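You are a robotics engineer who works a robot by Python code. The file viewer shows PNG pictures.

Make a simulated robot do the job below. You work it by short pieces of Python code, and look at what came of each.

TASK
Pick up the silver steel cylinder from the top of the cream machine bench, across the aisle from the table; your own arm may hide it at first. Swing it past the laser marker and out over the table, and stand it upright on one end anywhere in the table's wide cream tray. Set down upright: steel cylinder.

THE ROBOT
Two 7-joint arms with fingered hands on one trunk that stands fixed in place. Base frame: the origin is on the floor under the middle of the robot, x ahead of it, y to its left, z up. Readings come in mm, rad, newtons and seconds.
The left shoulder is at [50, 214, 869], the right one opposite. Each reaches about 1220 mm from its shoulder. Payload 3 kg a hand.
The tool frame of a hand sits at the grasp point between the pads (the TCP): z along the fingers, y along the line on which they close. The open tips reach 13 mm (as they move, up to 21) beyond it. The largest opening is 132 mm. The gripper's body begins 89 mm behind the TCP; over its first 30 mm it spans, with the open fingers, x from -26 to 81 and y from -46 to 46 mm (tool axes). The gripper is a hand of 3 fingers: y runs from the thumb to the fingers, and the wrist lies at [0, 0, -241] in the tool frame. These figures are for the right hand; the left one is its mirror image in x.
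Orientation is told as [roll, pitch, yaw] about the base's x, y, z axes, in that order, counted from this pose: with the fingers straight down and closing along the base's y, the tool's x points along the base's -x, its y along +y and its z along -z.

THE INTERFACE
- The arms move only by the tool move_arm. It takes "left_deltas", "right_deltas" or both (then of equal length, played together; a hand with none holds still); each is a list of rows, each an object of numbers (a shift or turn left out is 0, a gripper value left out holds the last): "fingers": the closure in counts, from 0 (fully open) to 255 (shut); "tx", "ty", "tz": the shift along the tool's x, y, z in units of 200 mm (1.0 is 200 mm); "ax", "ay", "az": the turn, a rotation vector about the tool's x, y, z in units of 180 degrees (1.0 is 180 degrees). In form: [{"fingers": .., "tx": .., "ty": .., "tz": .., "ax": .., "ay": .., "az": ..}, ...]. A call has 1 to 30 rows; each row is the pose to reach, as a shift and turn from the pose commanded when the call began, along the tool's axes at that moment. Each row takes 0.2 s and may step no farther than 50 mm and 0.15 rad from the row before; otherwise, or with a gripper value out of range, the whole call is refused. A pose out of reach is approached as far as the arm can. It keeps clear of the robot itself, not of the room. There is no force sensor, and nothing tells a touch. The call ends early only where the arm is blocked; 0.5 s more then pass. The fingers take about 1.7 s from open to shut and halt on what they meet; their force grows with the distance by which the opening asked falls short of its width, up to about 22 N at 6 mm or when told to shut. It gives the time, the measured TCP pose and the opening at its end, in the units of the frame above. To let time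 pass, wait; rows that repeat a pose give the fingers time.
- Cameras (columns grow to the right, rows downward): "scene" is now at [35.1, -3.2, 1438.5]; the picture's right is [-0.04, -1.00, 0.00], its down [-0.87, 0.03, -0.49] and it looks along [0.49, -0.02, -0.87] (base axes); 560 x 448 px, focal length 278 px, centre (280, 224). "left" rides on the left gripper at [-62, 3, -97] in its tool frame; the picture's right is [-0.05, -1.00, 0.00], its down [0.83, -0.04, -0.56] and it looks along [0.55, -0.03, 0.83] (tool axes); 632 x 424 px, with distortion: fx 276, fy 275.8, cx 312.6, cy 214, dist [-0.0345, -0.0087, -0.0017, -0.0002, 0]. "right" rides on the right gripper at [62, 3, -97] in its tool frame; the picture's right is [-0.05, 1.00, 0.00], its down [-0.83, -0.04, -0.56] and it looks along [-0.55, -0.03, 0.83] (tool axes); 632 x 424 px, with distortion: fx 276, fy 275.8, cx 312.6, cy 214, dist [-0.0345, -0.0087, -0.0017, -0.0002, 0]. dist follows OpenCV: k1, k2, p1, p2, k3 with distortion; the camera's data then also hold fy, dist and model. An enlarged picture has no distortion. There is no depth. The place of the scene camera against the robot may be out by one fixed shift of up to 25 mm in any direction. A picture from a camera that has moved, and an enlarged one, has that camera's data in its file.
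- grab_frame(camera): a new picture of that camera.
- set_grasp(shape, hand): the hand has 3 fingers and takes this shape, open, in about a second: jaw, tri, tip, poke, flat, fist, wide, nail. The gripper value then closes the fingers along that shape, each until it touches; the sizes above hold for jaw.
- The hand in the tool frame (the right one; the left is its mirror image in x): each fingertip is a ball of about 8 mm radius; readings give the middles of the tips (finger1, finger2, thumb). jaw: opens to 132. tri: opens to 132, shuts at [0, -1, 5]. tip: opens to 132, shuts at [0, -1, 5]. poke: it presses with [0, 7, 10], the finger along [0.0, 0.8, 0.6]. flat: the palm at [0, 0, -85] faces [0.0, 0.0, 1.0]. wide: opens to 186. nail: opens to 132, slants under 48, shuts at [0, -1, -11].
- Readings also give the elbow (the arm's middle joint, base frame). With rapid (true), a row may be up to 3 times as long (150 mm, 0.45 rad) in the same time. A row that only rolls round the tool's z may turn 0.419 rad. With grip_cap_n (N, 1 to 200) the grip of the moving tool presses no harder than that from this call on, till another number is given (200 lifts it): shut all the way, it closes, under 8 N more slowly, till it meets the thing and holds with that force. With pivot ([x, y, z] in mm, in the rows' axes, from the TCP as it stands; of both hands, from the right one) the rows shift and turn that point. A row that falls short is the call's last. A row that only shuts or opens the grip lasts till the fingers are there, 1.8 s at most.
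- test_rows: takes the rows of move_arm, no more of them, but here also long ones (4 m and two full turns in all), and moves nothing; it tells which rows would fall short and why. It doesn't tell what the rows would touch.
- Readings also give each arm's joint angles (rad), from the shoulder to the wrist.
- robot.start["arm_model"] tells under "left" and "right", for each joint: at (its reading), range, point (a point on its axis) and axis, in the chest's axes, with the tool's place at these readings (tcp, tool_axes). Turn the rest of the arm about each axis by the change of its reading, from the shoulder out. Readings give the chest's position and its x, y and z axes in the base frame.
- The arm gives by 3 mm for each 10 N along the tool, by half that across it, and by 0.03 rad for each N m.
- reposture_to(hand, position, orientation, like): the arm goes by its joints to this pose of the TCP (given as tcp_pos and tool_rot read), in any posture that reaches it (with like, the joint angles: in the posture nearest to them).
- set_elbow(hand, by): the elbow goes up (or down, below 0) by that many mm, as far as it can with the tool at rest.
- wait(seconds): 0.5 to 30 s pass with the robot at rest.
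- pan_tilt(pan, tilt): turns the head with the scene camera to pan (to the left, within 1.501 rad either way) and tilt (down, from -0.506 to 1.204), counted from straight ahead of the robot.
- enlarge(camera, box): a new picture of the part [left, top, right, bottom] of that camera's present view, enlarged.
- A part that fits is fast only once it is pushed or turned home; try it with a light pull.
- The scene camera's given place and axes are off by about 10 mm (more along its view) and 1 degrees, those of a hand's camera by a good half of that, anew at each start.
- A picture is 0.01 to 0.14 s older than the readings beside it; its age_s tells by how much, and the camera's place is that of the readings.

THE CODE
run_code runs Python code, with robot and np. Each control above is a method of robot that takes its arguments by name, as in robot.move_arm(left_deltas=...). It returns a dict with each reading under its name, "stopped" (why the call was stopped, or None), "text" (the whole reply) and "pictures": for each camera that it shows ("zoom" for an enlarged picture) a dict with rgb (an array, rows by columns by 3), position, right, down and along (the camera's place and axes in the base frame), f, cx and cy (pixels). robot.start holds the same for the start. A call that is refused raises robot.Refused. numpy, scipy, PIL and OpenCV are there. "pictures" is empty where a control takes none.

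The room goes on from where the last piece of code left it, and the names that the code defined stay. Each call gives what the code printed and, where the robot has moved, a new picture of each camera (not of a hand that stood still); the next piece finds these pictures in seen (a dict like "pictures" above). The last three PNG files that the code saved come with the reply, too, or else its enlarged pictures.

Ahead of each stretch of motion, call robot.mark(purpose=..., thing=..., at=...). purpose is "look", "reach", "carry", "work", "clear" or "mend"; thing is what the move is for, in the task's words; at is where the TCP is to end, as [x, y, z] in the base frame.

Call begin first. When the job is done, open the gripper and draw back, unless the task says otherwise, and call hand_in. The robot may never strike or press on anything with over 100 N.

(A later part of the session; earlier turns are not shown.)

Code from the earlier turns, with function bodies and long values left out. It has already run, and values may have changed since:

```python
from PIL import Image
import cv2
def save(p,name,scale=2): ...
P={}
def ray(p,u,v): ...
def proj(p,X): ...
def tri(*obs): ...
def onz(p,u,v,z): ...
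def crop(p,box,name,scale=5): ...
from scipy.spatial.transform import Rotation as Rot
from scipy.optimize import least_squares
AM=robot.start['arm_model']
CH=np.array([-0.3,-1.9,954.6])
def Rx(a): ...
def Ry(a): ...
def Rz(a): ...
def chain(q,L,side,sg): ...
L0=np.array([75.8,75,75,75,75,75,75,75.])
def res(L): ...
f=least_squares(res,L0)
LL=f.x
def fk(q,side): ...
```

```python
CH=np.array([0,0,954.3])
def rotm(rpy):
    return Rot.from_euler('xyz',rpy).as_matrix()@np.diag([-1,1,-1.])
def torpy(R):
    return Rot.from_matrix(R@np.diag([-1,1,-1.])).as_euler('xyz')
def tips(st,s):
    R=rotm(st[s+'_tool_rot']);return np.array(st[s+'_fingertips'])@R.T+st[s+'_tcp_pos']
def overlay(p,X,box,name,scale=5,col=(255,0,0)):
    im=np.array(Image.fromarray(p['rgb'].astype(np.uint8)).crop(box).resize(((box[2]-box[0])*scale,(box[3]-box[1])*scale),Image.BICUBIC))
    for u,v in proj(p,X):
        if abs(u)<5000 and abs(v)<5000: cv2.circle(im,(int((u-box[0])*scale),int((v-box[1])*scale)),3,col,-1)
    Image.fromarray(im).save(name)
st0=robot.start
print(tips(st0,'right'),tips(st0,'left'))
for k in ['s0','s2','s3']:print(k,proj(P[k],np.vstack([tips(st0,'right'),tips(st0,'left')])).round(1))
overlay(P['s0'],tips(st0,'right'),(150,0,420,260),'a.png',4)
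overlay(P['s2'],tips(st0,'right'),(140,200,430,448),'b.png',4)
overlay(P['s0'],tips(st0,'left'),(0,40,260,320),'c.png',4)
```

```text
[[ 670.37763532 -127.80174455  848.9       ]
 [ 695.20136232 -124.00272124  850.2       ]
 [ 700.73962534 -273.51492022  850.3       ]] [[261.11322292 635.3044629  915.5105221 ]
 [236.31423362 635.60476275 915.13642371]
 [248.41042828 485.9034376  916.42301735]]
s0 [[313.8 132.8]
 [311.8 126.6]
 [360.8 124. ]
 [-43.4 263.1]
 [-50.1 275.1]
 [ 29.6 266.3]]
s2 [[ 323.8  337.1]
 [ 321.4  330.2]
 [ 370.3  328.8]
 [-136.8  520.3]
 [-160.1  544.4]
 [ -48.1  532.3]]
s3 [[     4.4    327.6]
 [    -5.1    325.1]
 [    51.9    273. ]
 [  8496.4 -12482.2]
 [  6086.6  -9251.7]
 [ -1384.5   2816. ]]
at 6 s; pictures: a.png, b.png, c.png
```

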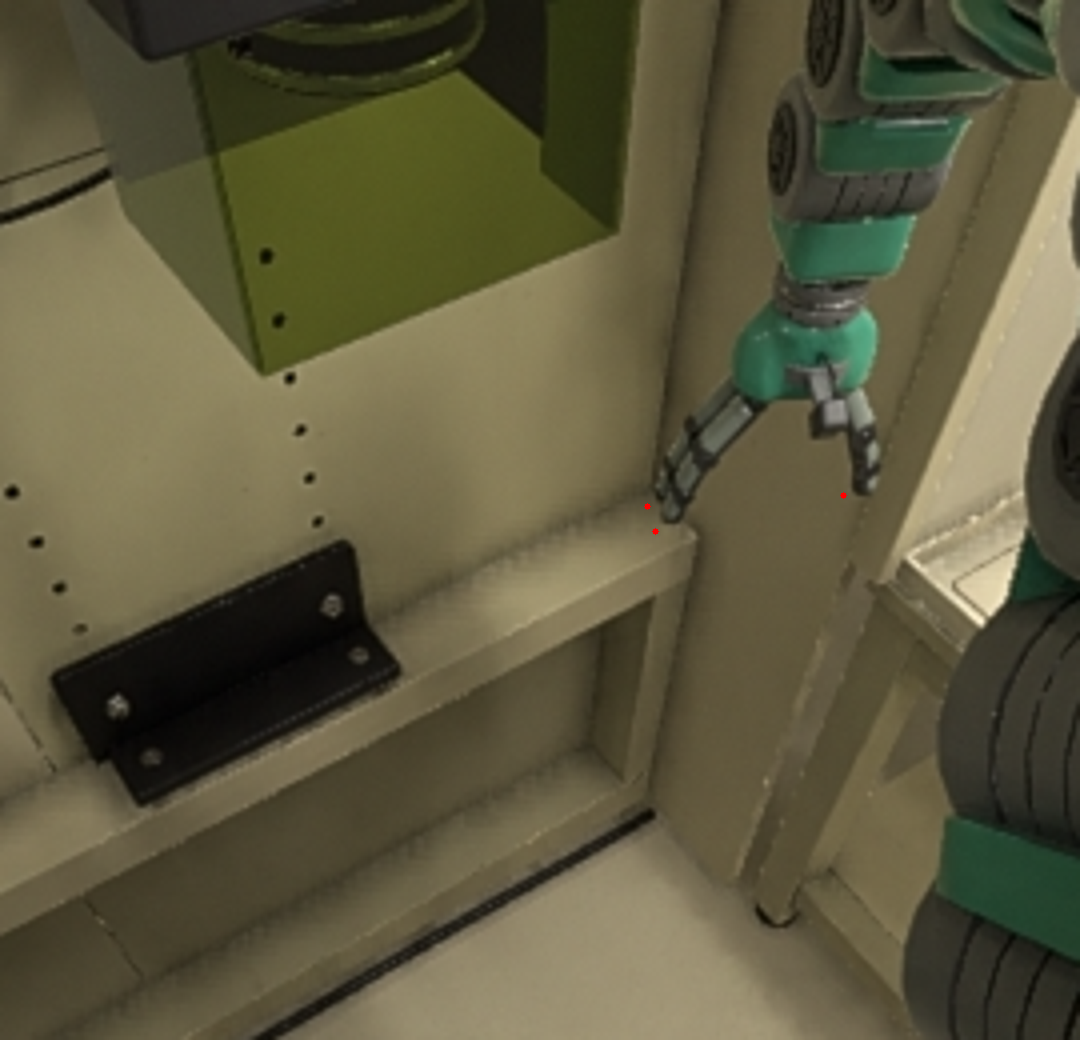

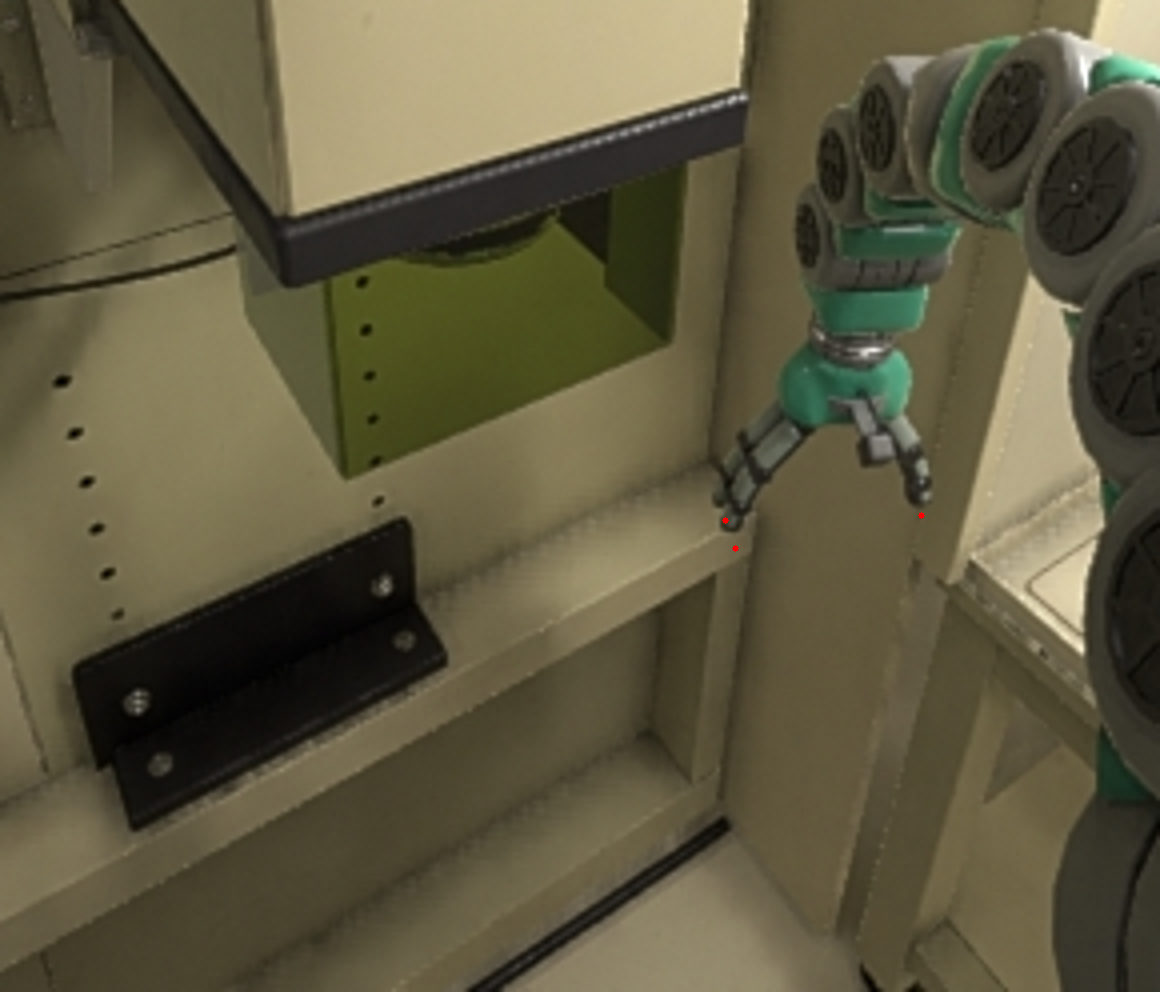

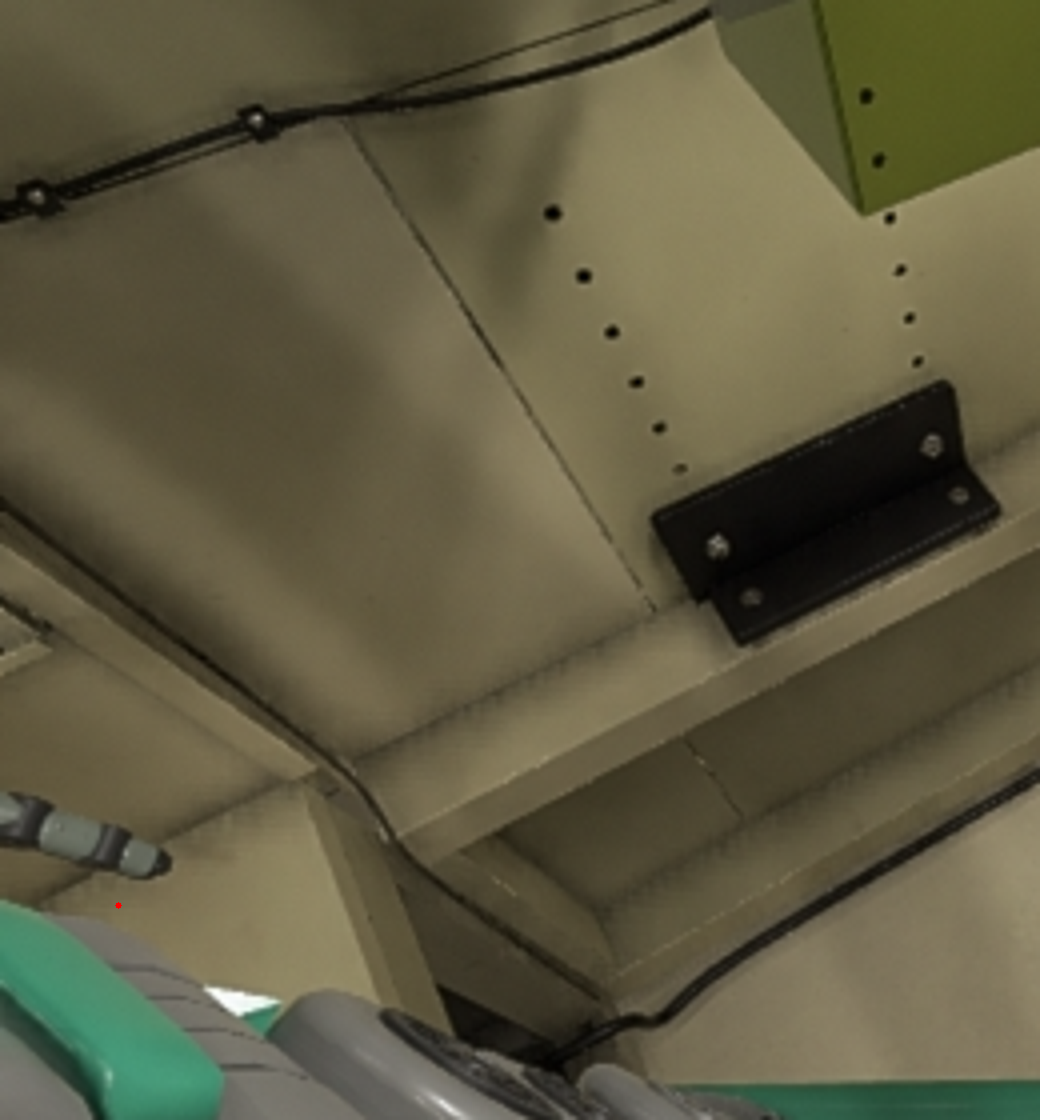

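```python
OBS={
'f1':{'s0':(318.25,128.25),'s2':(322.75,330),'s3b':(32.5,236)},
'th':{'s0':(366.75,121),'s2':(369.75,323.5)},
'lth':{'s0':(39.25,255.5)},
'gn':{'s0':(216,93.75),'s2':(226.75,319.5)},
'gr':{'s0':(304.25,58.75),'s2':(307.75,285.5)},
'gl':{'s0':(182,54.5),'s2':(201.75,279.5)},
'lb':{'s0':(186.75,15),'s2':(212,271.75)},
'A':{'s0':(179.25,176.5),'s2':(174.25,375.5),'s1':(481.5,312.5)},
'B':{'s0':(187.75,189.25),'s2':(180,391),'s1':(470.5,326)},
'C':{'s0':(233,151.25),'s2':(235.5,346.25)},
'D':{'s0':(239.75,163.5),'s2':(240.75,359.75)},
'h2':{'s0':(146,109),'s2':(158.75,308.25),'s1':(553,260.5)},
'h3':{'s0':(153,123),'s2':(161.5,320.5),'s1':(538.5,272)},
'h4':{'s0':(159.25,135.5),'s2':(164.25,332),'s1':(525.5,281)},
'h6':{'s0':(170.25,157.25),'s2':(169.5,353.5),'s1':(502,297.5)},
'c1':{'s0':(64.25,70.25),'s2':(97,279.5),'s1':(546.5,188)},
'c2':{'s0':(9.25,89),'s2':(41.5,295.5),'s1':(494,164.5)},
'cable':{'s0':(313,203.75),'s2':(321.5,406),'s3b':(294,341),'r1a':(565,209)},
'rail':{'s0':(323.75,133.75),'s3b':(106,204),'r1a':(555,381)},
'mat':{'s0':(388.25,146.25),'s2':(397.25,346.75),'r1a':(230,246)},
'rim':{'s0':(375.75,140),'s2':(382.5,339.5),'r1a':(296,285)},
'boltb':{'s1':(247,335.3),'l1':(401.4,277.2)},
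'bolth':{'s1':(245.8,330),'l1':(407,293.6)},
'ph1':{'s1':(205.3,303.7),'l1':(385.2,382)},
'ph2':{'s1':(158.2,337.7),'l1':(408.8,408.6)},
'post':{'s1':(252.5,287.5),'l1':(326.6,264)},
'brass':{'s1':(226.2,330.8),'l1':(400.8,317)},
'clip':{'s1':(271.7,230.3),'l1':(191.5,216)},
}
KNOWN={'f1':tips(st0,'right')[0],'th':tips(st0,'right')[2],'lth':tips(st0,'left')[2]}
def corr(p,kind,C):
    M=np.stack([p['right'],p['down'],p['along']],1).astype(float)
    c=C[kind]
    M2=M@Rot.from_rotvec(c[:3]).as_matrix()
    pos=np.array(p['position'])+M@c[3:6]+(c[6:9] if kind=='s' else 0)
    q=dict(p);q.update(position=pos,right=M2[:,0],down=M2[:,1],along=M2[:,2]);return q
def BA(OBS,KNOWN,extra=None,verbose=True):
    names=[n for n in OBS if n not in KNOWN]
    X0=np.array([tri(*[(P[k],*uv) for k,uv in OBS[n].items()])[0] for n in names])
    def unpack(x):
        C={'s':x[:9],'l':x[9:15],'r':x[15:21]};X=dict(zip(names,x[21:].reshape(-1,3)));X.update(KNOWN);return C,X
    keys=set(k for o in OBS.values() for k in o)
    def res(x):
        C,X=unpack(x);Q={k:corr(P[k],k[0],C) for k in keys};r=[]
        for n,o in OBS.items():
            for k,uv in o.items():
                sig=max(0.5*P[k]['f']/277*0.6,0.6)*(2 if n in KNOWN else 1)
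                r+=list((proj(Q[k],X[n])[0]-uv)/sig)
        r+=list(C['s'][:3]/0.012)+list(C['s'][3:6]/[7,7,10])+list(C['s'][6:]/12)
        for h in 'lr': r+=list(C[h][:3]/0.007)+list(C[h][3:]/[4,4,5])
        if extra: r+=list(extra(C,X))
        return np.array(r)
    f=least_squares(res,np.concatenate([np.zeros(21),X0.ravel()]),loss='soft_l1',x_scale='jac')
    C,X=unpack(f.x)
    cov=np.linalg.pinv(f.jac.T@f.jac);sd=np.sqrt(np.diag(cov))
    if verbose:
        for k in C:print(k,C[k].round(4))
        print(sd[:21].round(4))
        for i,n in enumerate(OBS):
            print(n,X[n].round(1),sd[21+3*names.index(n):24+3*names.index(n)].round(0) if n in names else '',[ (k,round(float(np.linalg.norm(proj(corr(P[k],k[0],C),X[n])[0]-uv)),1)) for k,uv in OBS[n].items()])
    return C,X
ex=lambda C,X:[(X['cable'][2]-8)/8,(X['gn'][2]-X['gr'][2])/2,(X['gn'][2]-X['gl'][2])/2]+list((X['h2']-X['h6'])[:2]/2)
C,X=BA(OBS,KNOWN,ex)
```

```text
s [ -0.0209   0.002   -0.0223   1.2385   1.596  -10.7361   2.6116  10.3849   1.0017]
l [-0.0023 -0.0068 -0.004  -3.109   2.73    1.468 ]
r [-0.0008  0.0038  0.0022  1.186  -1.2049  2.2992]
[0.0019 0.002  0.0011 2.6424 1.8546 2.1831 2.9348 1.6865 3.4844 0.0072 0.0093 0.0051 4.7874 4.8765 4.0489 0.0043 0.0043 0.0064 2.5851 2.8872 4.5226]
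f1 [ 670.4 -127.8  848.9]  [('s0', 0.3), ('s2', 0.4), ('s3b', 1.0)]
th [ 700.7 -273.5  850.3]  [('s0', 1.7), ('s2', 1.0)]
lth [248.4 485.9 916.4]  [('s0', 1.7)]
gn [ 386.8   88.6 1180.4] [8. 3. 7.] [('s0', 0.2), ('s2', 0.2)]
gr [ 472.   -44.3 1180.1] [10.  2.  7.] [('s0', 0.2), ('s2', 0.2)]
gl [ 482.3  151.8 1180.3] [10.  4.  7.] [('s0', 0.2), ('s2', 0.2)]
lb [ 351.4   92.7 1297.7] [8. 3. 4.] [('s0', 0.0), ('s2', 0.0)]
A [666.  352.1 627.7] [13.  7. 17.] [('s0', 0.2), ('s2', 0.2), ('s1', 0.1)]
B [642.3 330.9 581. ] [13.  7. 18.] [('s0', 0.2), ('s2', 0.1), ('s1', 0.4)]
C [784.  163.6 630.7] [34.  8. 40.] [('s0', 0.1), ('s2', 0.1)]
D [765.6 143.2 580.7] [34.  7. 43.] [('s0', 0.3), ('s2', 0.2)]
h2 [683.7 360.8 910. ] [11.  6. 10.] [('s0', 0.1), ('s2', 0.2), ('s1', 0.4)]
h3 [677.5 357.3 865.9] [13.  7. 11.] [('s0', 0.0), ('s2', 0.2), ('s1', 0.1)]
h4 [677.9 357.4 817.8] [13.  7. 12.] [('s0', 0.2), ('s2', 0.1), ('s1', 0.2)]
h6 [683.9 360.2 712.5] [11.  6. 13.] [('s0', 0.2), ('s2', 0.1), ('s1', 0.2)]
c1 [ 611.   454.4 1069.9] [11.  9.  8.] [('s0', 0.1), ('s2', 0.1), ('s1', 0.0)]
c2 [ 551.7  545.5 1068.7] [10. 10.  8.] [('s0', 0.2), ('s2', 0.1), ('s1', 0.1)]
cable [ 933.7 -230.7    8.2] [5. 2. 7.] [('s0', 0.3), ('s2', 0.1), ('s3b', 0.2), ('r1a', 0.1)]
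rail [ 959.7 -218.3  544.4] [10.  2. 11.] [('s0', 0.6), ('s3b', 0.3), ('r1a', 0.1)]
mat [ 750.6 -413.3  686.6] [6. 5. 8.] [('s0', 0.4), ('s2', 0.6), ('r1a', 0.1)]
rim [ 759.8 -362.3  713.6] [7. 5. 9.] [('s0', 0.7), ('s2', 0.5), ('r1a', 0.2)]
boltb [-68.6 382.8 655. ] [4. 4. 8.] [('s1', 0.1), ('l1', 0.0)]
bolth [-68.3 383.3 694.6] [4. 4. 8.] [('s1', 0.3), ('l1', 0.2)]
ph1 [-158.7  425.3  803.8] [4. 4. 7.] [('s1', 0.2), ('l1', 0.1)]
ph2 [-264.5  357.7  803.4] [5. 4. 8.] [('s1', 0.3), ('l1', 0.2)]
post [-38.9 526.8 658.9] [4. 5. 8.] [('s1', 0.2), ('l1', 0.1)]
brass [-120.   384.9  705.8] [4. 4. 8.] [('s1', 0.3), ('l1', 0.2)]
clip [ 52.9 749.5 659.8] [4. 8. 9.] [('s1', 0.1), ('l1', 0.0)]
at 6 s; pictures: none, as the robot has not moved
```

```python
Q={k:corr(P[k],k[0],C) for k in P}
TH=np.radians(33);U=np.array([np.cos(TH),np.sin(TH),0]);V=np.array([np.sin(TH),-np.cos(TH),0])
def uv(X):X=np.asarray(X,float);return np.stack([X@U,X@V,X[...,2]],-1).round(0)
def xy(u,v,z):return u*U+v*V+np.array([0,0,z])
for n in X:print(n,uv(X[n]))
print('shoulders',uv([50,214,869]),uv([50,-214,869]),'hands',uv(st0['left_tcp_pos']),uv(st0['right_tcp_pos']))
def show(n,k,u,v,z):
    p=onz(Q[k],u,v,z);print(n,p,uv(p));return p
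show('laser right','s2',327,234.5,1298)
show('laser left far','s2',163,203,1298)
for n,(u,v) in {'mat far left':(179,191),'mat far right':(674,153),'mat near right':(790,595),'mat near':(372,649)}.items():show(n,'s3a',u/2,v/2,687)
for n,(u,v) in {'rim far left':(152,157),'rim far right':(696,118),'rim near right':(843,597),'rim near':(372,660),'black':(988,570)}.items():show(n,'s3a',u/2,v/2,714)
for n,(u,v) in {'edge':(632,5),'edge2':(845,492),'wallcorner':(115,105),'wall':(220,0),'tube':(88,135),'tube2':(540,605)}.items():show(n,'l1',u/2,v/2,655)
for n,(u,v) in {'a1':(252,103),'a2':(200,159),'b1':(421,279),'b2':(370,329)}.items():show(n,'lz0',u,v,666)
```

```text
gn [ 373.  136. 1180.]
gr [ 372.  294. 1180.]
gl [ 487.  135. 1180.]
lb [ 345.  114. 1298.]
A [750.  67. 628.]
B [719.  72. 581.]
C [747. 290. 631.]
D [720. 297. 581.]
h2 [770.  70. 910.]
h3 [763.  69. 866.]
h4 [763.  69. 818.]
h6 [770.  70. 713.]
c1 [ 760.  -48. 1070.]
c2 [ 760. -157. 1069.]
cable [657. 702.   8.]
rail [686. 706. 544.]
mat [404. 755. 687.]
rim [440. 718. 714.]
boltb [ 151. -358.  655.]
bolth [ 152. -359.  695.]
ph1 [  99. -443.  804.]
ph2 [ -27. -444.  803.]
post [ 254. -463.  659.]
brass [ 109. -388.  706.]
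clip [ 453. -600.  660.]
f1 [493. 472. 849.]
th [439. 611. 850.]
lth [ 473. -272.  916.]
shoulders [ 158. -152.  869.] [-75. 207. 869.] hands [ 514. -335.  920.] [471. 544. 854.]
laser right [ 453.7  -65.4 1298. ] [ 345.  302. 1298.]
laser left far [ 564.1  235.8 1298. ] [ 602.  109. 1298.]
mat far left [ 1190.1 -1084.9   687. ] [ 407. 1558.  687.]
mat far right [  663.3 -1425.    687. ] [-220. 1556.  687.]
mat near right [ 229.1 -748.3  687. ] [-215.  752.  687.]
mat near [ 530.7 -554.3  687. ] [143. 754. 687.]
rim far left [ 1236.5 -1103.1   714. ] [ 436. 1599.  714.]
rim far right [  654.1 -1477.2   714. ] [-256. 1595.  714.]
rim near right [ 178.4 -740.9  714. ] [-254.  719.  714.]
rim near [ 505.3 -528.5  714. ] [136. 718. 714.]
black [  72.4 -820.1  714. ] [-386.  727.  714.]
edge [335.2 567.8 655. ] [ 590. -294.  655.]
edge2 [  9.4 364.5 655. ] [ 206. -301.  655.]
wallcorner [279.3 874.6 655. ] [ 711. -581.  655.]
wall [331.5 791.8 655. ] [ 709. -484.  655.]
tube [262.6 899.9 655. ] [ 710. -612.  655.]
tube2 [-157.5  632.5  655. ] [ 212. -616.  655.]
a1 [241.4 671.7 666. ] [ 568. -432.  666.]
a2 [225.9 688.2 666. ] [ 564. -454.  666.]
b1 [195.2 627.6 666. ] [ 506. -420.  666.]
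b2 [179.  643.9 666. ] [ 501. -443.  666.]
at 6 s; pictures: none, as the robot has not moved
```

```python
show('bench corner post','s0',76,235,655)
show('bench corner post2','s0',82,231,655)
show('tray post a','r1a',344,253.5,690);show('tray post b','r1a',388.5,301.5,690);show('panel foot','r1a',515,136,10)
show('gutter near corner','s1',178,246,850)
print('gutter?',tri((Q['s1'],178,246),(Q['l1'],215,349)))
for k,b in {'l1a':[0,0,316,212],'l1b':[150,0,466,212],'l1c':[150,200,466,412],'l1f':[80,120,230,250],'l1t':[450,170,600,270]}.items():
    P[k]=robot.enlarge(camera='left',box=b)['pictures']['zoom']
stA=robot.start
save(P['l1a'],'a.png',2);save(P['l1f'],'b.png',2);save(P['l1t'],'c.png',2)
t=robot.test_rows(left_deltas=[{'tz':0.3}]);print(t)
```

```text
bench corner post [420.1 628.6 655. ] [ 695. -298.  655.]
bench corner post2 [434.  614.3 655. ] [ 699. -279.  655.]
tray post a [ 749.2 -343.1  690. ] [441. 696. 690.]
tray post b [ 781.2 -322.1  690. ] [480. 696. 690.]
panel foot [ 798.  -332.1   10. ] [488. 713.  10.]
gutter near corner [-224.8  579.9  850. ] [ 127. -609.  850.]
gutter? (array([-286.5,  740.4,  673.8]), [19.9, 19.9])
{'stopped': None, 'text': 'every row is in reach\nleft fingertips at the last pose, as now bent (base frame): [[261.0, 635.0, 855.0], [237.0, 635.0, 855.0], [249.0, 486.0, 856.0]]', 'every row is in reach': '', 'left fingertips at the last pose, as now bent (base frame)': [[261.0, 635.0, 855.0], [237.0, 635.0, 855.0], [249.0, 486.0, 856.0]], 'pictures': {}}
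at 6 s; pictures: scene, a.png, b.png, c.png
```

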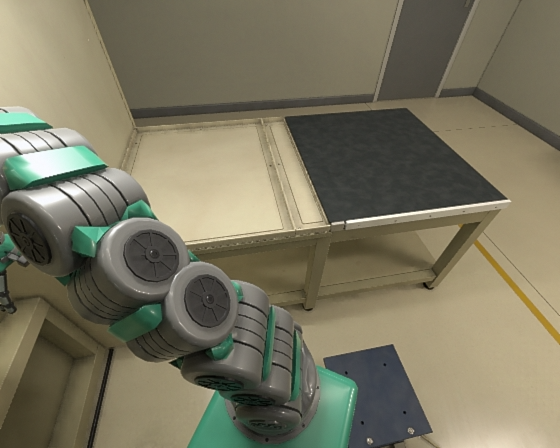

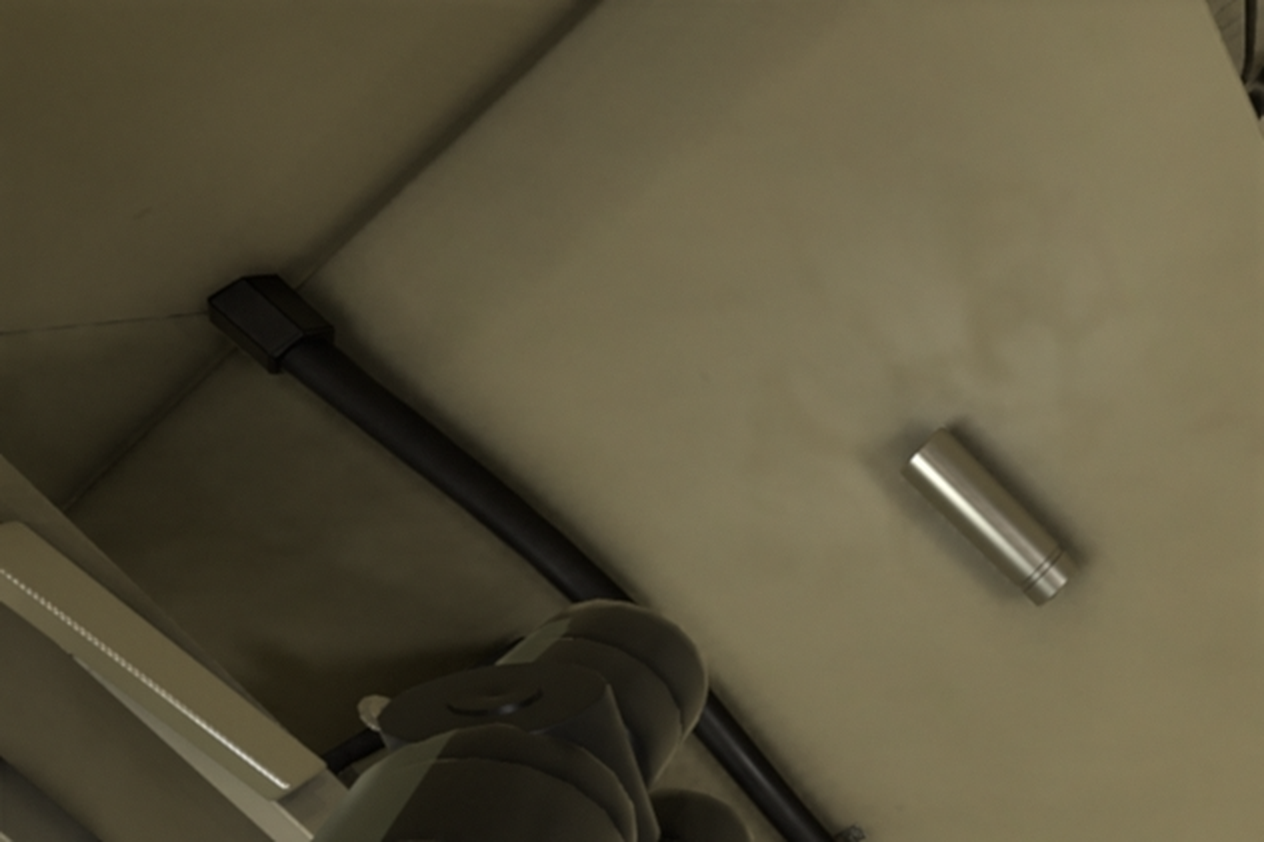

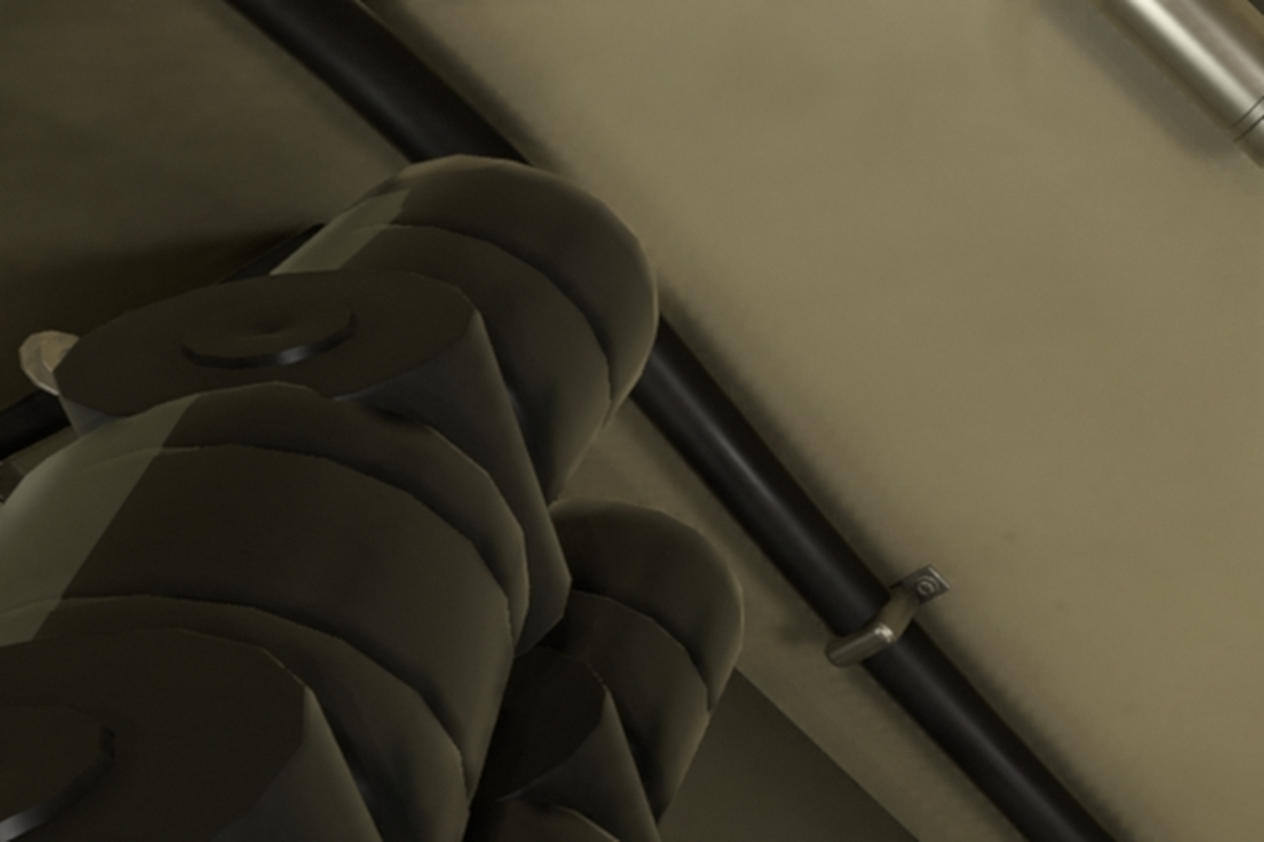

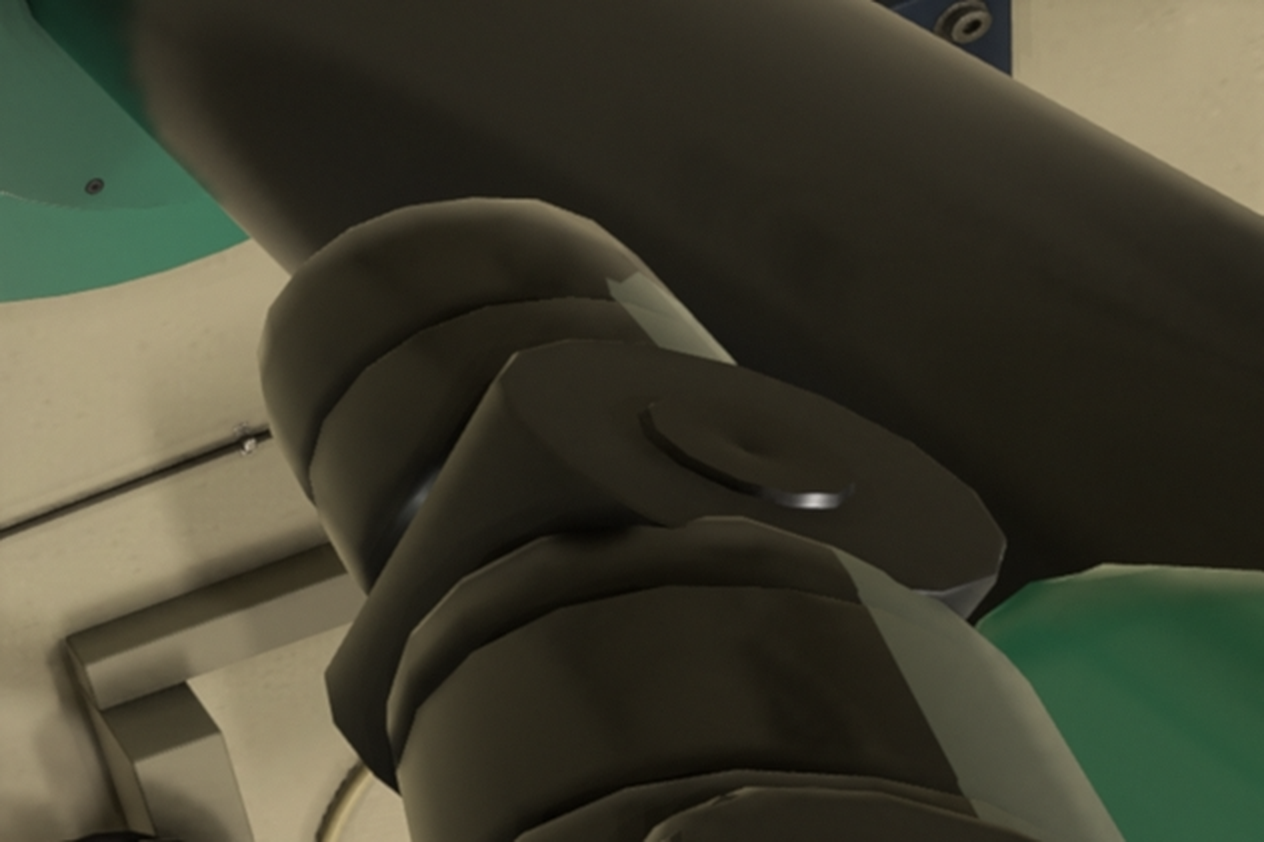

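```python
Q={k:corr(P[k],k[0],C) for k in P}
def plane(p,a,b):
    o,d1=ray(p,*a);o,d2=ray(p,*b);n=np.cross(d1,d2);n/=np.linalg.norm(n);return n,n@o
def hit(p,uvp,pl):
    o,d=ray(p,*uvp);return o+d*(pl[1]-pl[0]@o)/(pl[0]@d)
pl=plane(Q['s1'],(177.5,243.5),(272.5,197.5))
print('gutter lip',uv(hit(Q['l1a'],(0,286),pl)),uv(hit(Q['l1a'],(142,392),pl)),uv(hit(Q['l1'],(215,347),pl)))
# model IK (damped least squares, least joint motion)
RNG=np.array(AM['left']['range'])
def jac(q,side):
    p,R,_,_=fk(q,side);J=np.zeros((6,7))
    for i in range(7):
        d=np.array(q,float);d[i]+=1e-5;p2,R2,_,_=fk(d,side)
        J[:3,i]=(p2-p)/1e-5/1000;J[3:,i]=Rot.from_matrix(R2@R.T).as_rotvec()/1e-5*0.3
    return p,R,J
def ik(q,side,pt,Rt,W=np.ones(7)):
    q=np.array(q,float)
    for it in range(40):
        p,R,J=jac(q,side);e=np.concatenate([(pt-p)/1000,Rot.from_matrix(Rt@R.T).as_rotvec()*0.3])
        if np.linalg.norm(e)<1e-5:break
        Jw=J*W;q=q+W*(Jw.T@np.linalg.solve(Jw@Jw.T+1e-5*np.eye(6),e));q=np.clip(q,RNG[:,0],RNG[:,1])
    return q,np.linalg.norm(e)*1000
def boxd(Xr,lo,hi):
    d=np.maximum(np.maximum(np.array(lo)-Xr,Xr-np.array(hi)),0);return np.linalg.norm(d,axis=-1)
BOX={'laser':([340,105,1295],[800,306,2200]),'shield':([368,130,1175],[495,298,1300]),'wall':([760,-300,0],[900,720,2200]),
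 'ledge':([680,-300,0],[900,720,690]),'benchwall':([693,-1100,0],[900,-275,2200]),'bench':([-900,-1100,0],[700,-295,655]),
 'post':([436,693,0],[900,1700,2200]),'table':([-1200,715,0],[440,1600,687]),'rim':([-400,715,0],[440,724,715]),'gutter':([120,-800,655],[700,-600,870]),'machine':([-100,-600,655],[262,-370,900])}
def spheres(q,side):
    p,R,pts,_=fk(q,side);S=[]
    rad=[75,70,68,68,66,64,62,62,60,60,56,54,52,50,40]
    for i in range(15):
        S.append((*pts[i],rad[i]))
        if i<14:S.append((*((pts[i]+pts[i+1])/2),rad[i+1]))
    m=-1 if side=='left' else 1
    for t,r in [((0,0,-150),34),((0,22,-113),30),((0,-22,-113),30),((m*62,0,-104),24),((0,45,-45),24),((0,-45,-45),16)]:S.append((*(p+R@np.array(t,float)),r))
    return np.array(S)
def clear(q,side):
    S=spheres(q,side);Xr=np.stack([S[:,:3]@U,S[:,:3]@V,S[:,2]],1)
    return {k:int((boxd(Xr,*b)-S[:,3]).min()) for k,b in BOX.items()}
def toolR(phi,tilt,side='left'):
    "camera side faces room angle phi (deg); tilt>0 swings the fingers toward that side"
    a=TH-np.radians(phi);o=np.array([np.cos(a),np.sin(a),0]);t=np.radians(tilt);up=np.array([0,0,1.])
    z=o*np.sin(t)-up*np.cos(t);c=o*np.cos(t)+up*np.sin(t);x=-c if side=='left' else c
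    return np.stack([x,np.cross(z,x),z],1)
def torows(p0,R0,poses,fing=None):
    rows=[]
    for i,(p,R) in enumerate(poses):
        t=R0.T@(p-p0)/200;a=Rot.from_matrix(R0.T@R).as_rotvec()/np.pi
        d=dict(tx=t[0],ty=t[1],tz=t[2],ax=a[0],ay=a[1],az=a[2]);d={k:float(v) for k,v in d.items()}
        if fing is not None and fing[i] is not None:d['fingers']=float(fing[i])
        rows.append(d)
    return rows
def steps(p0,R0,poses):
    pp=[(p0,R0)]+list(poses)
    return max(np.linalg.norm(b[0]-a[0]) for a,b in zip(pp,pp[1:])),max(Rot.from_matrix(a[1].T@b[1]).magnitude() for a,b in zip(pp,pp[1:]))
def ease(n,k=0.25):
    t=(np.arange(n)+0.5)/n;v=np.minimum(1,np.minimum(t,1-t)/k+0.15);return np.cumsum(v)/v.sum()
def slerp(R0,R1,s):return R0@Rot.from_rotvec(s*Rot.from_matrix(R0.T@R1).as_rotvec()).as_matrix()
def sim(q,side,poses,W=np.ones(7),every=2):
    qs=[]
    for i,(p,R) in enumerate(poses):
        q,e=ik(q,side,p,R,W);qs.append(q)
        if i%every==0 or i==len(poses)-1:
            c=clear(q,side);print(i,uv(p),q.round(2),round(e,1),sorted(c.items(),key=lambda x:x[1])[:3])
    return qs
CMD={s:(np.array(st0[s+'_tcp_pos']),rotm(st0[s+'_tool_rot'])) for s in ['left','right']}
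Rg=toolR(-11,-12);pg=np.array([219,666.5,676.]);ppre=pg-95*Rg[:,2]
N=10;p0,R0=CMD['left']
LP=[]
for s in ease(N):
    sh=1-(1-s)**1.5
    p=p0+(ppre-p0)*np.array([sh,sh,s]);LP.append((p,slerp(R0,Rg,s)))
print(steps(p0,R0,LP));sim(st0['left_joint angles'],'left',LP);
print(clear(st0['right_joint angles'],'right'))
p0,R0=CMD['right'];RP=[]
for s in ease(22):
    ph=np.radians(31.7+(96-31.7)*s**1.25);r=641-(641-545)*(1-(1-min(1,s/0.3))**2)
    RP.append((xy(-75+r*np.cos(ph),207+r*np.sin(ph),854.4-20*s),slerp(R0,toolR(195,0,'right'),s)))
print(steps(p0,R0,RP));sim(st0['right_joint angles'],'right',RP);
```

```text
gutter lip [ 657. -605.  795.] [ 590. -628.  777.] [ 264. -678.  761.]
(np.float64(26.975790736146386), 0.09700969905013591)
0 [ 518. -342.  913.] [ 1.03  0.06  0.07  0.54 -0.2   0.27  0.68] 0.0 [('benchwall', 97), ('machine', 142), ('wall', 164)]
2 [ 533. -374.  881.] [ 1.07  0.1   0.04  0.52 -0.15  0.27  0.78] 0.0 [('benchwall', 73), ('machine', 142), ('wall', 147)]
4 [ 548. -405.  844.] [ 1.11  0.15  0.01  0.49 -0.09  0.27  0.9 ] 0.0 [('benchwall', 49), ('gutter', 127), ('machine', 142)]
6 [ 559. -429.  808.] [ 1.15  0.2  -0.03  0.46 -0.03  0.28  1.04] 0.0 [('benchwall', 32), ('gutter', 100), ('machine', 142)]
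8 [ 566. -443.  775.] [ 1.19  0.24 -0.06  0.43  0.02  0.3   1.17] 0.0 [('benchwall', 22), ('gutter', 87), ('bench', 140)]
9 [ 566. -443.  769.] [ 1.2   0.24 -0.06  0.43  0.03  0.3   1.2 ] 0.0 [('benchwall', 22), ('gutter', 86), ('bench', 133)]
{'laser': 91, 'shield': 113, 'wall': 238, 'ledge': 258, 'benchwall': 757, 'bench': 470, 'post': 92, 'table': 234, 'rim': 211, 'gutter': 754, 'machine': 501}
(np.float64(40.13272042335571), 0.010759455511076979)
0 [462. 542. 854.] [-0.29  0.25  0.24  0.31 -0.38  0.38 -1.57] 0.0 [('post', 94), ('laser', 97), ('shield', 118)]
2 [423. 543. 853.] [-0.23  0.22  0.24  0.35 -0.43  0.35 -1.56] 0.0 [('post', 97), ('laser', 121), ('shield', 143)]
4 [366. 559. 851.] [-0.12  0.19  0.25  0.4  -0.5   0.32 -1.59] 0.0 [('post', 101), ('laser', 163), ('shield', 181)]
6 [313. 591. 849.] [-0.02  0.18  0.27  0.42 -0.58  0.31 -1.66] 0.0 [('post', 110), ('rim', 181), ('table', 206)]
8 [265. 633. 847.] [ 0.07  0.18  0.3   0.42 -0.64  0.32 -1.77] 0.0 [('post', 131), ('rim', 165), ('table', 192)]
10 [208. 673. 844.] [ 0.17  0.18  0.34  0.41 -0.71  0.33 -1.89] 0.0 [('rim', 158), ('post', 179), ('table', 186)]
12 [143. 707. 842.] [ 0.27  0.17  0.38  0.41 -0.79  0.34 -2.02] 0.0 [('rim', 155), ('table', 182), ('post', 243)]
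14 [ 71. 732. 840.] [ 0.37  0.17  0.42  0.4  -0.86  0.34 -2.16] 0.0 [('rim', 147), ('table', 175), ('post', 315)]
16 [ -7. 748. 838.] [ 0.48  0.16  0.46  0.4  -0.93  0.36 -2.31] 0.0 [('rim', 144), ('table', 172), ('laser', 333)]
18 [-79. 752. 836.] [ 0.57  0.16  0.5   0.39 -1.    0.37 -2.44] 0.0 [('rim', 141), ('table', 169), ('laser', 340)]
20 [-122.  750.  835.] [ 0.63  0.15  0.52  0.39 -1.03  0.37 -2.52] 0.0 [('rim', 140), ('table', 168), ('laser', 344)]
21 [-132.  749.  834.] [ 0.64  0.15  0.52  0.39 -1.04  0.37 -2.54] 0.0 [('rim', 140), ('table', 168), ('laser', 344)]
at 6 s; pictures: none, as the robot has not moved
```

```python
robot.mark(purpose="look",thing="cream machine bench",at=[249,561,920])
r=robot.pan_tilt(pan=0.55,tilt=0.6)
P['s4']=robot.grab_frame(camera='scene')['pictures']['scene'];Q['s4']=corr(P['s4'],'s',C)
G=np.array([xy(710,v,z) for v in [-300,-400,-500] for z in range(655,1400,100)])
overlay(Q['s4'],G,(0,0,560,448),'a.png',2)
```

```text
at 8 s; pictures: scene, a.png
```

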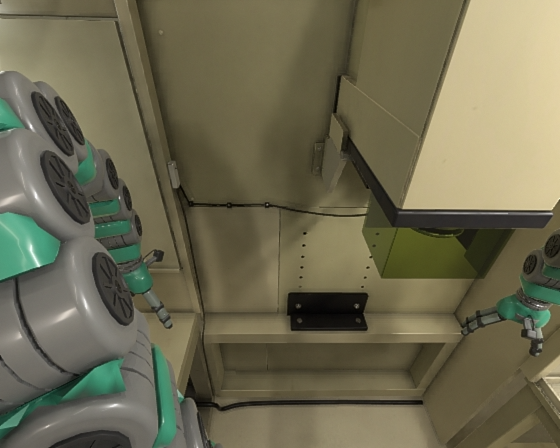

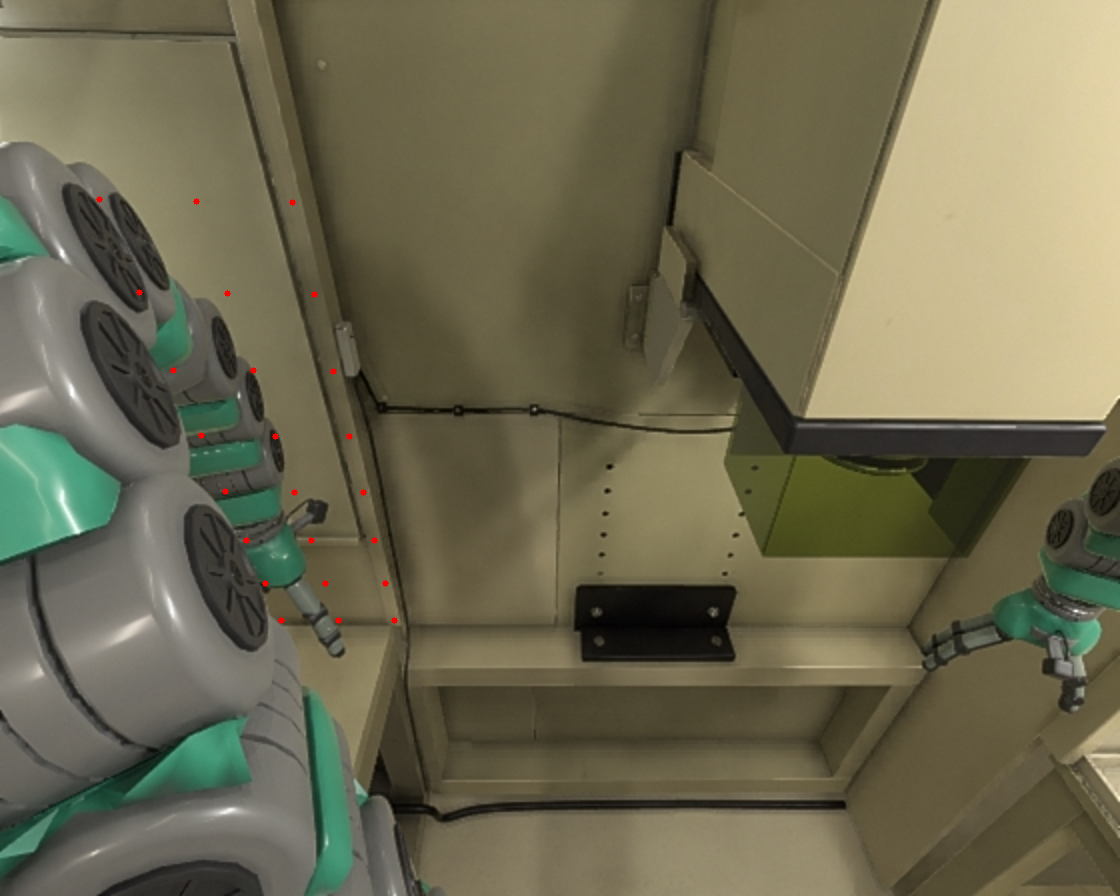

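```python
for n,(a,b) in dict(A=(597,611),B=(599,641),C=(713,611),D=(717,641),h2=(607,490),h3=(605,513),h4=(603,534),h6=(600,573),c1=(534,409),c2=(458,410),gn=(766,556),gr=(967,557),gl=(724,463),lb=(788,455),cable=(845,805),f1=(932,662),th=(1071,702),lth=(337,650),rim=(1082,755)).items():OBS[n]['s4']=(a/2,b/2)
C,X=BA(OBS,KNOWN,ex,verbose=False);Q={k:corr(P[k],k[0],C) for k in P}
print({n:uv(X[n]).tolist() for n in ['gn','gr','lb','mat','rim','boltb','post','clip','cable']})
show('bench corner','s4',195,312.5,655)
Rg=toolR(-11,-11);ppre=np.array([219,666.5,765.])
N=18;p0,R0=CMD['left'];LP=[]
for s in ease(N):
    sh=1-(1-s)**1.5
    LP.append((p0+(ppre-p0)*np.array([sh,sh,s]),slerp(R0,Rg,s)))
print(steps(p0,R0,LP),clear(ik(st0['left_joint angles'],'left',*LP[-1])[0],'left'))
lrows=torows(p0,R0,LP,[120*s for s in ease(N)])
p0,R0=CMD['right'];RP=[]
for s in ease(N,0.2):
    ph=np.radians(31.7+(96-31.7)*s**1.2);r=641-(641-545)*(1-(1-min(1,s/0.3))**2)
    RP.append((xy(-75+r*np.cos(ph),207+r*np.sin(ph),854.4-20*s),slerp(R0,toolR(195,0,'right'),s)))
print(steps(p0,R0,RP));rrows=torows(p0,R0,RP)
t=robot.test_rows(left_deltas=lrows,right_deltas=rrows);print(t['text'])
def rep(r):
    print('stopped',r['stopped'])
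    for s in ['left','right']:
        print(s,r[s+'_tcp_pos'],uv(r[s+'_tcp_pos']),r[s+'_tool_rot'],'q',r[s+'_joint angles'],'w',r[s+'_grip_width'],r[s+'_fingertips'])
        print('   err',(np.array(r[s+'_tcp_pos'])-CMD[s][0]).round(1),Rot.from_matrix(rotm(r[s+'_tool_rot'])@CMD[s][1].T).as_rotvec().round(3),sorted(clear(r[s+'_joint angles'],s).items(),key=lambda x:x[1])[:3])
if t['text'].startswith('every row is in reach') and steps(p0,R0,RP)[0]<50:
    robot.mark(purpose="reach",thing="steel cylinder",at=ppre.tolist())
    r=robot.move_arm(left_deltas=lrows,right_deltas=rrows);CMD={'left':LP[-1],'right':RP[-1]};rep(r);stB=r
```

```text
{'gn': [369.0, 136.0, 1182.0], 'gr': [368.0, 291.0, 1182.0], 'lb': [340.0, 112.0, 1299.0], 'mat': [406.0, 757.0, 683.0], 'rim': [442.0, 717.0, 712.0], 'boltb': [152.0, -358.0, 655.0], 'post': [255.0, -462.0, 659.0], 'clip': [453.0, -598.0, 660.0], 'cable': [658.0, 702.0, 9.0]}
bench corner [421.1 637.2 655. ] [ 700. -305.  655.]
(np.float64(14.494391524872135), 0.05362131036969861) {'laser': 291, 'shield': 295, 'wall': 168, 'ledge': 176, 'benchwall': 43, 'bench': 130, 'post': 814, 'table': 810, 'rim': 805, 'gutter': 90, 'machine': 142}
(np.float64(46.21477378983953), 0.012607744503829902)
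every row is in reach
left fingertips at the last pose, as now bent (base frame): [[175.0, 727.0, 758.0], [158.0, 710.0, 763.0], [270.0, 612.0, 761.0]]
right fingertips at the last pose, as now bent (base frame): [[263.0, -633.0, 829.0], [286.0, -626.0, 829.0], [321.0, -771.0, 830.0]]
stopped None
left [218.4, 666.5, 766.1] [ 546. -440.  766.] [-0.001, 0.19, 0.77] q [1.211, 0.23, -0.065, 0.456, 0.044, 0.267, 1.169] w 68.6 [[-11.6, 42.4, 5.4], [12.0, 42.5, 4.1], [-0.7, -43.3, 4.6]]
   err [-0.6  0.   1.1] [ 0.001 -0.002  0.002] [('benchwall', 44), ('gutter', 90), ('bench', 131)]
right [299.6, -699.3, 834.1] [-130.  750.  834.] [-0.001, 0.0, 0.313] q [0.656, 0.155, 0.511, 0.393, -1.023, 0.368, -2.541] w 131.8 [[12.3, 73.6, 5.5], [-12.8, 74.4, 4.2], [-0.4, -74.7, 4.1]]
   err [ 2.3  0.8 -0.3] [-0.001 -0.    -0.001] [('rim', 140), ('table', 168), ('laser', 345)]
at 12 s; pictures: scene, right, left
```

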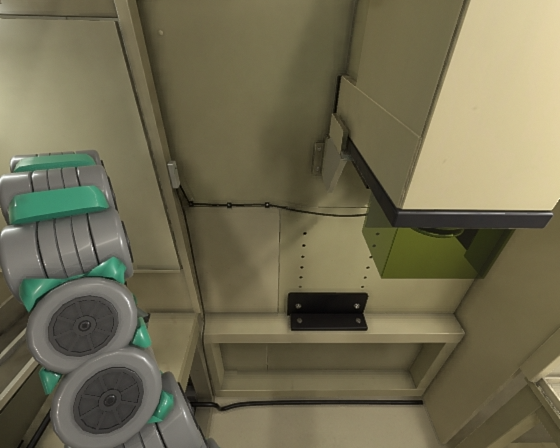

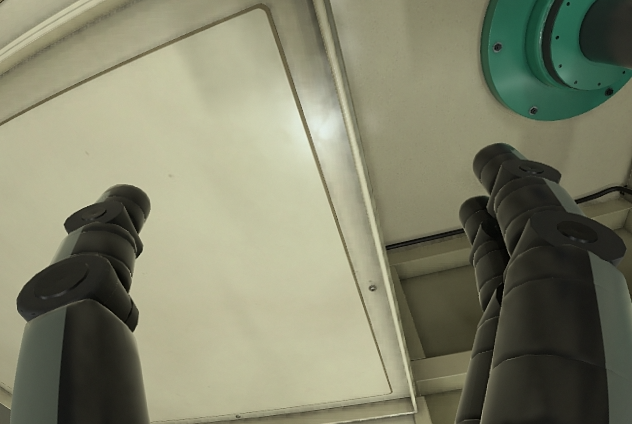

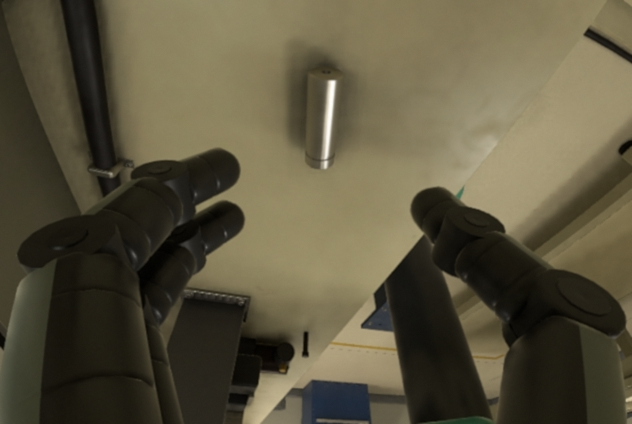

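```python
P['l2']=robot.grab_frame(camera='left')['pictures']['left']
P['r2']=robot.grab_frame(camera='right')['pictures']['right']
for k,b in {'l2z':[240,50,410,180],'l2f':[70,130,260,260],'l2t':[390,170,500,250],'l2m':[160,270,340,400]}.items():
    P[k]=robot.enlarge(camera='left',box=b)['pictures']['zoom']
save(P['l2z'],'a.png',2);save(P['l2f'],'b.png',2);save(P['l2m'],'c.png',2)
```

```text
at 12 s; pictures: a.png, b.png, c.png
```

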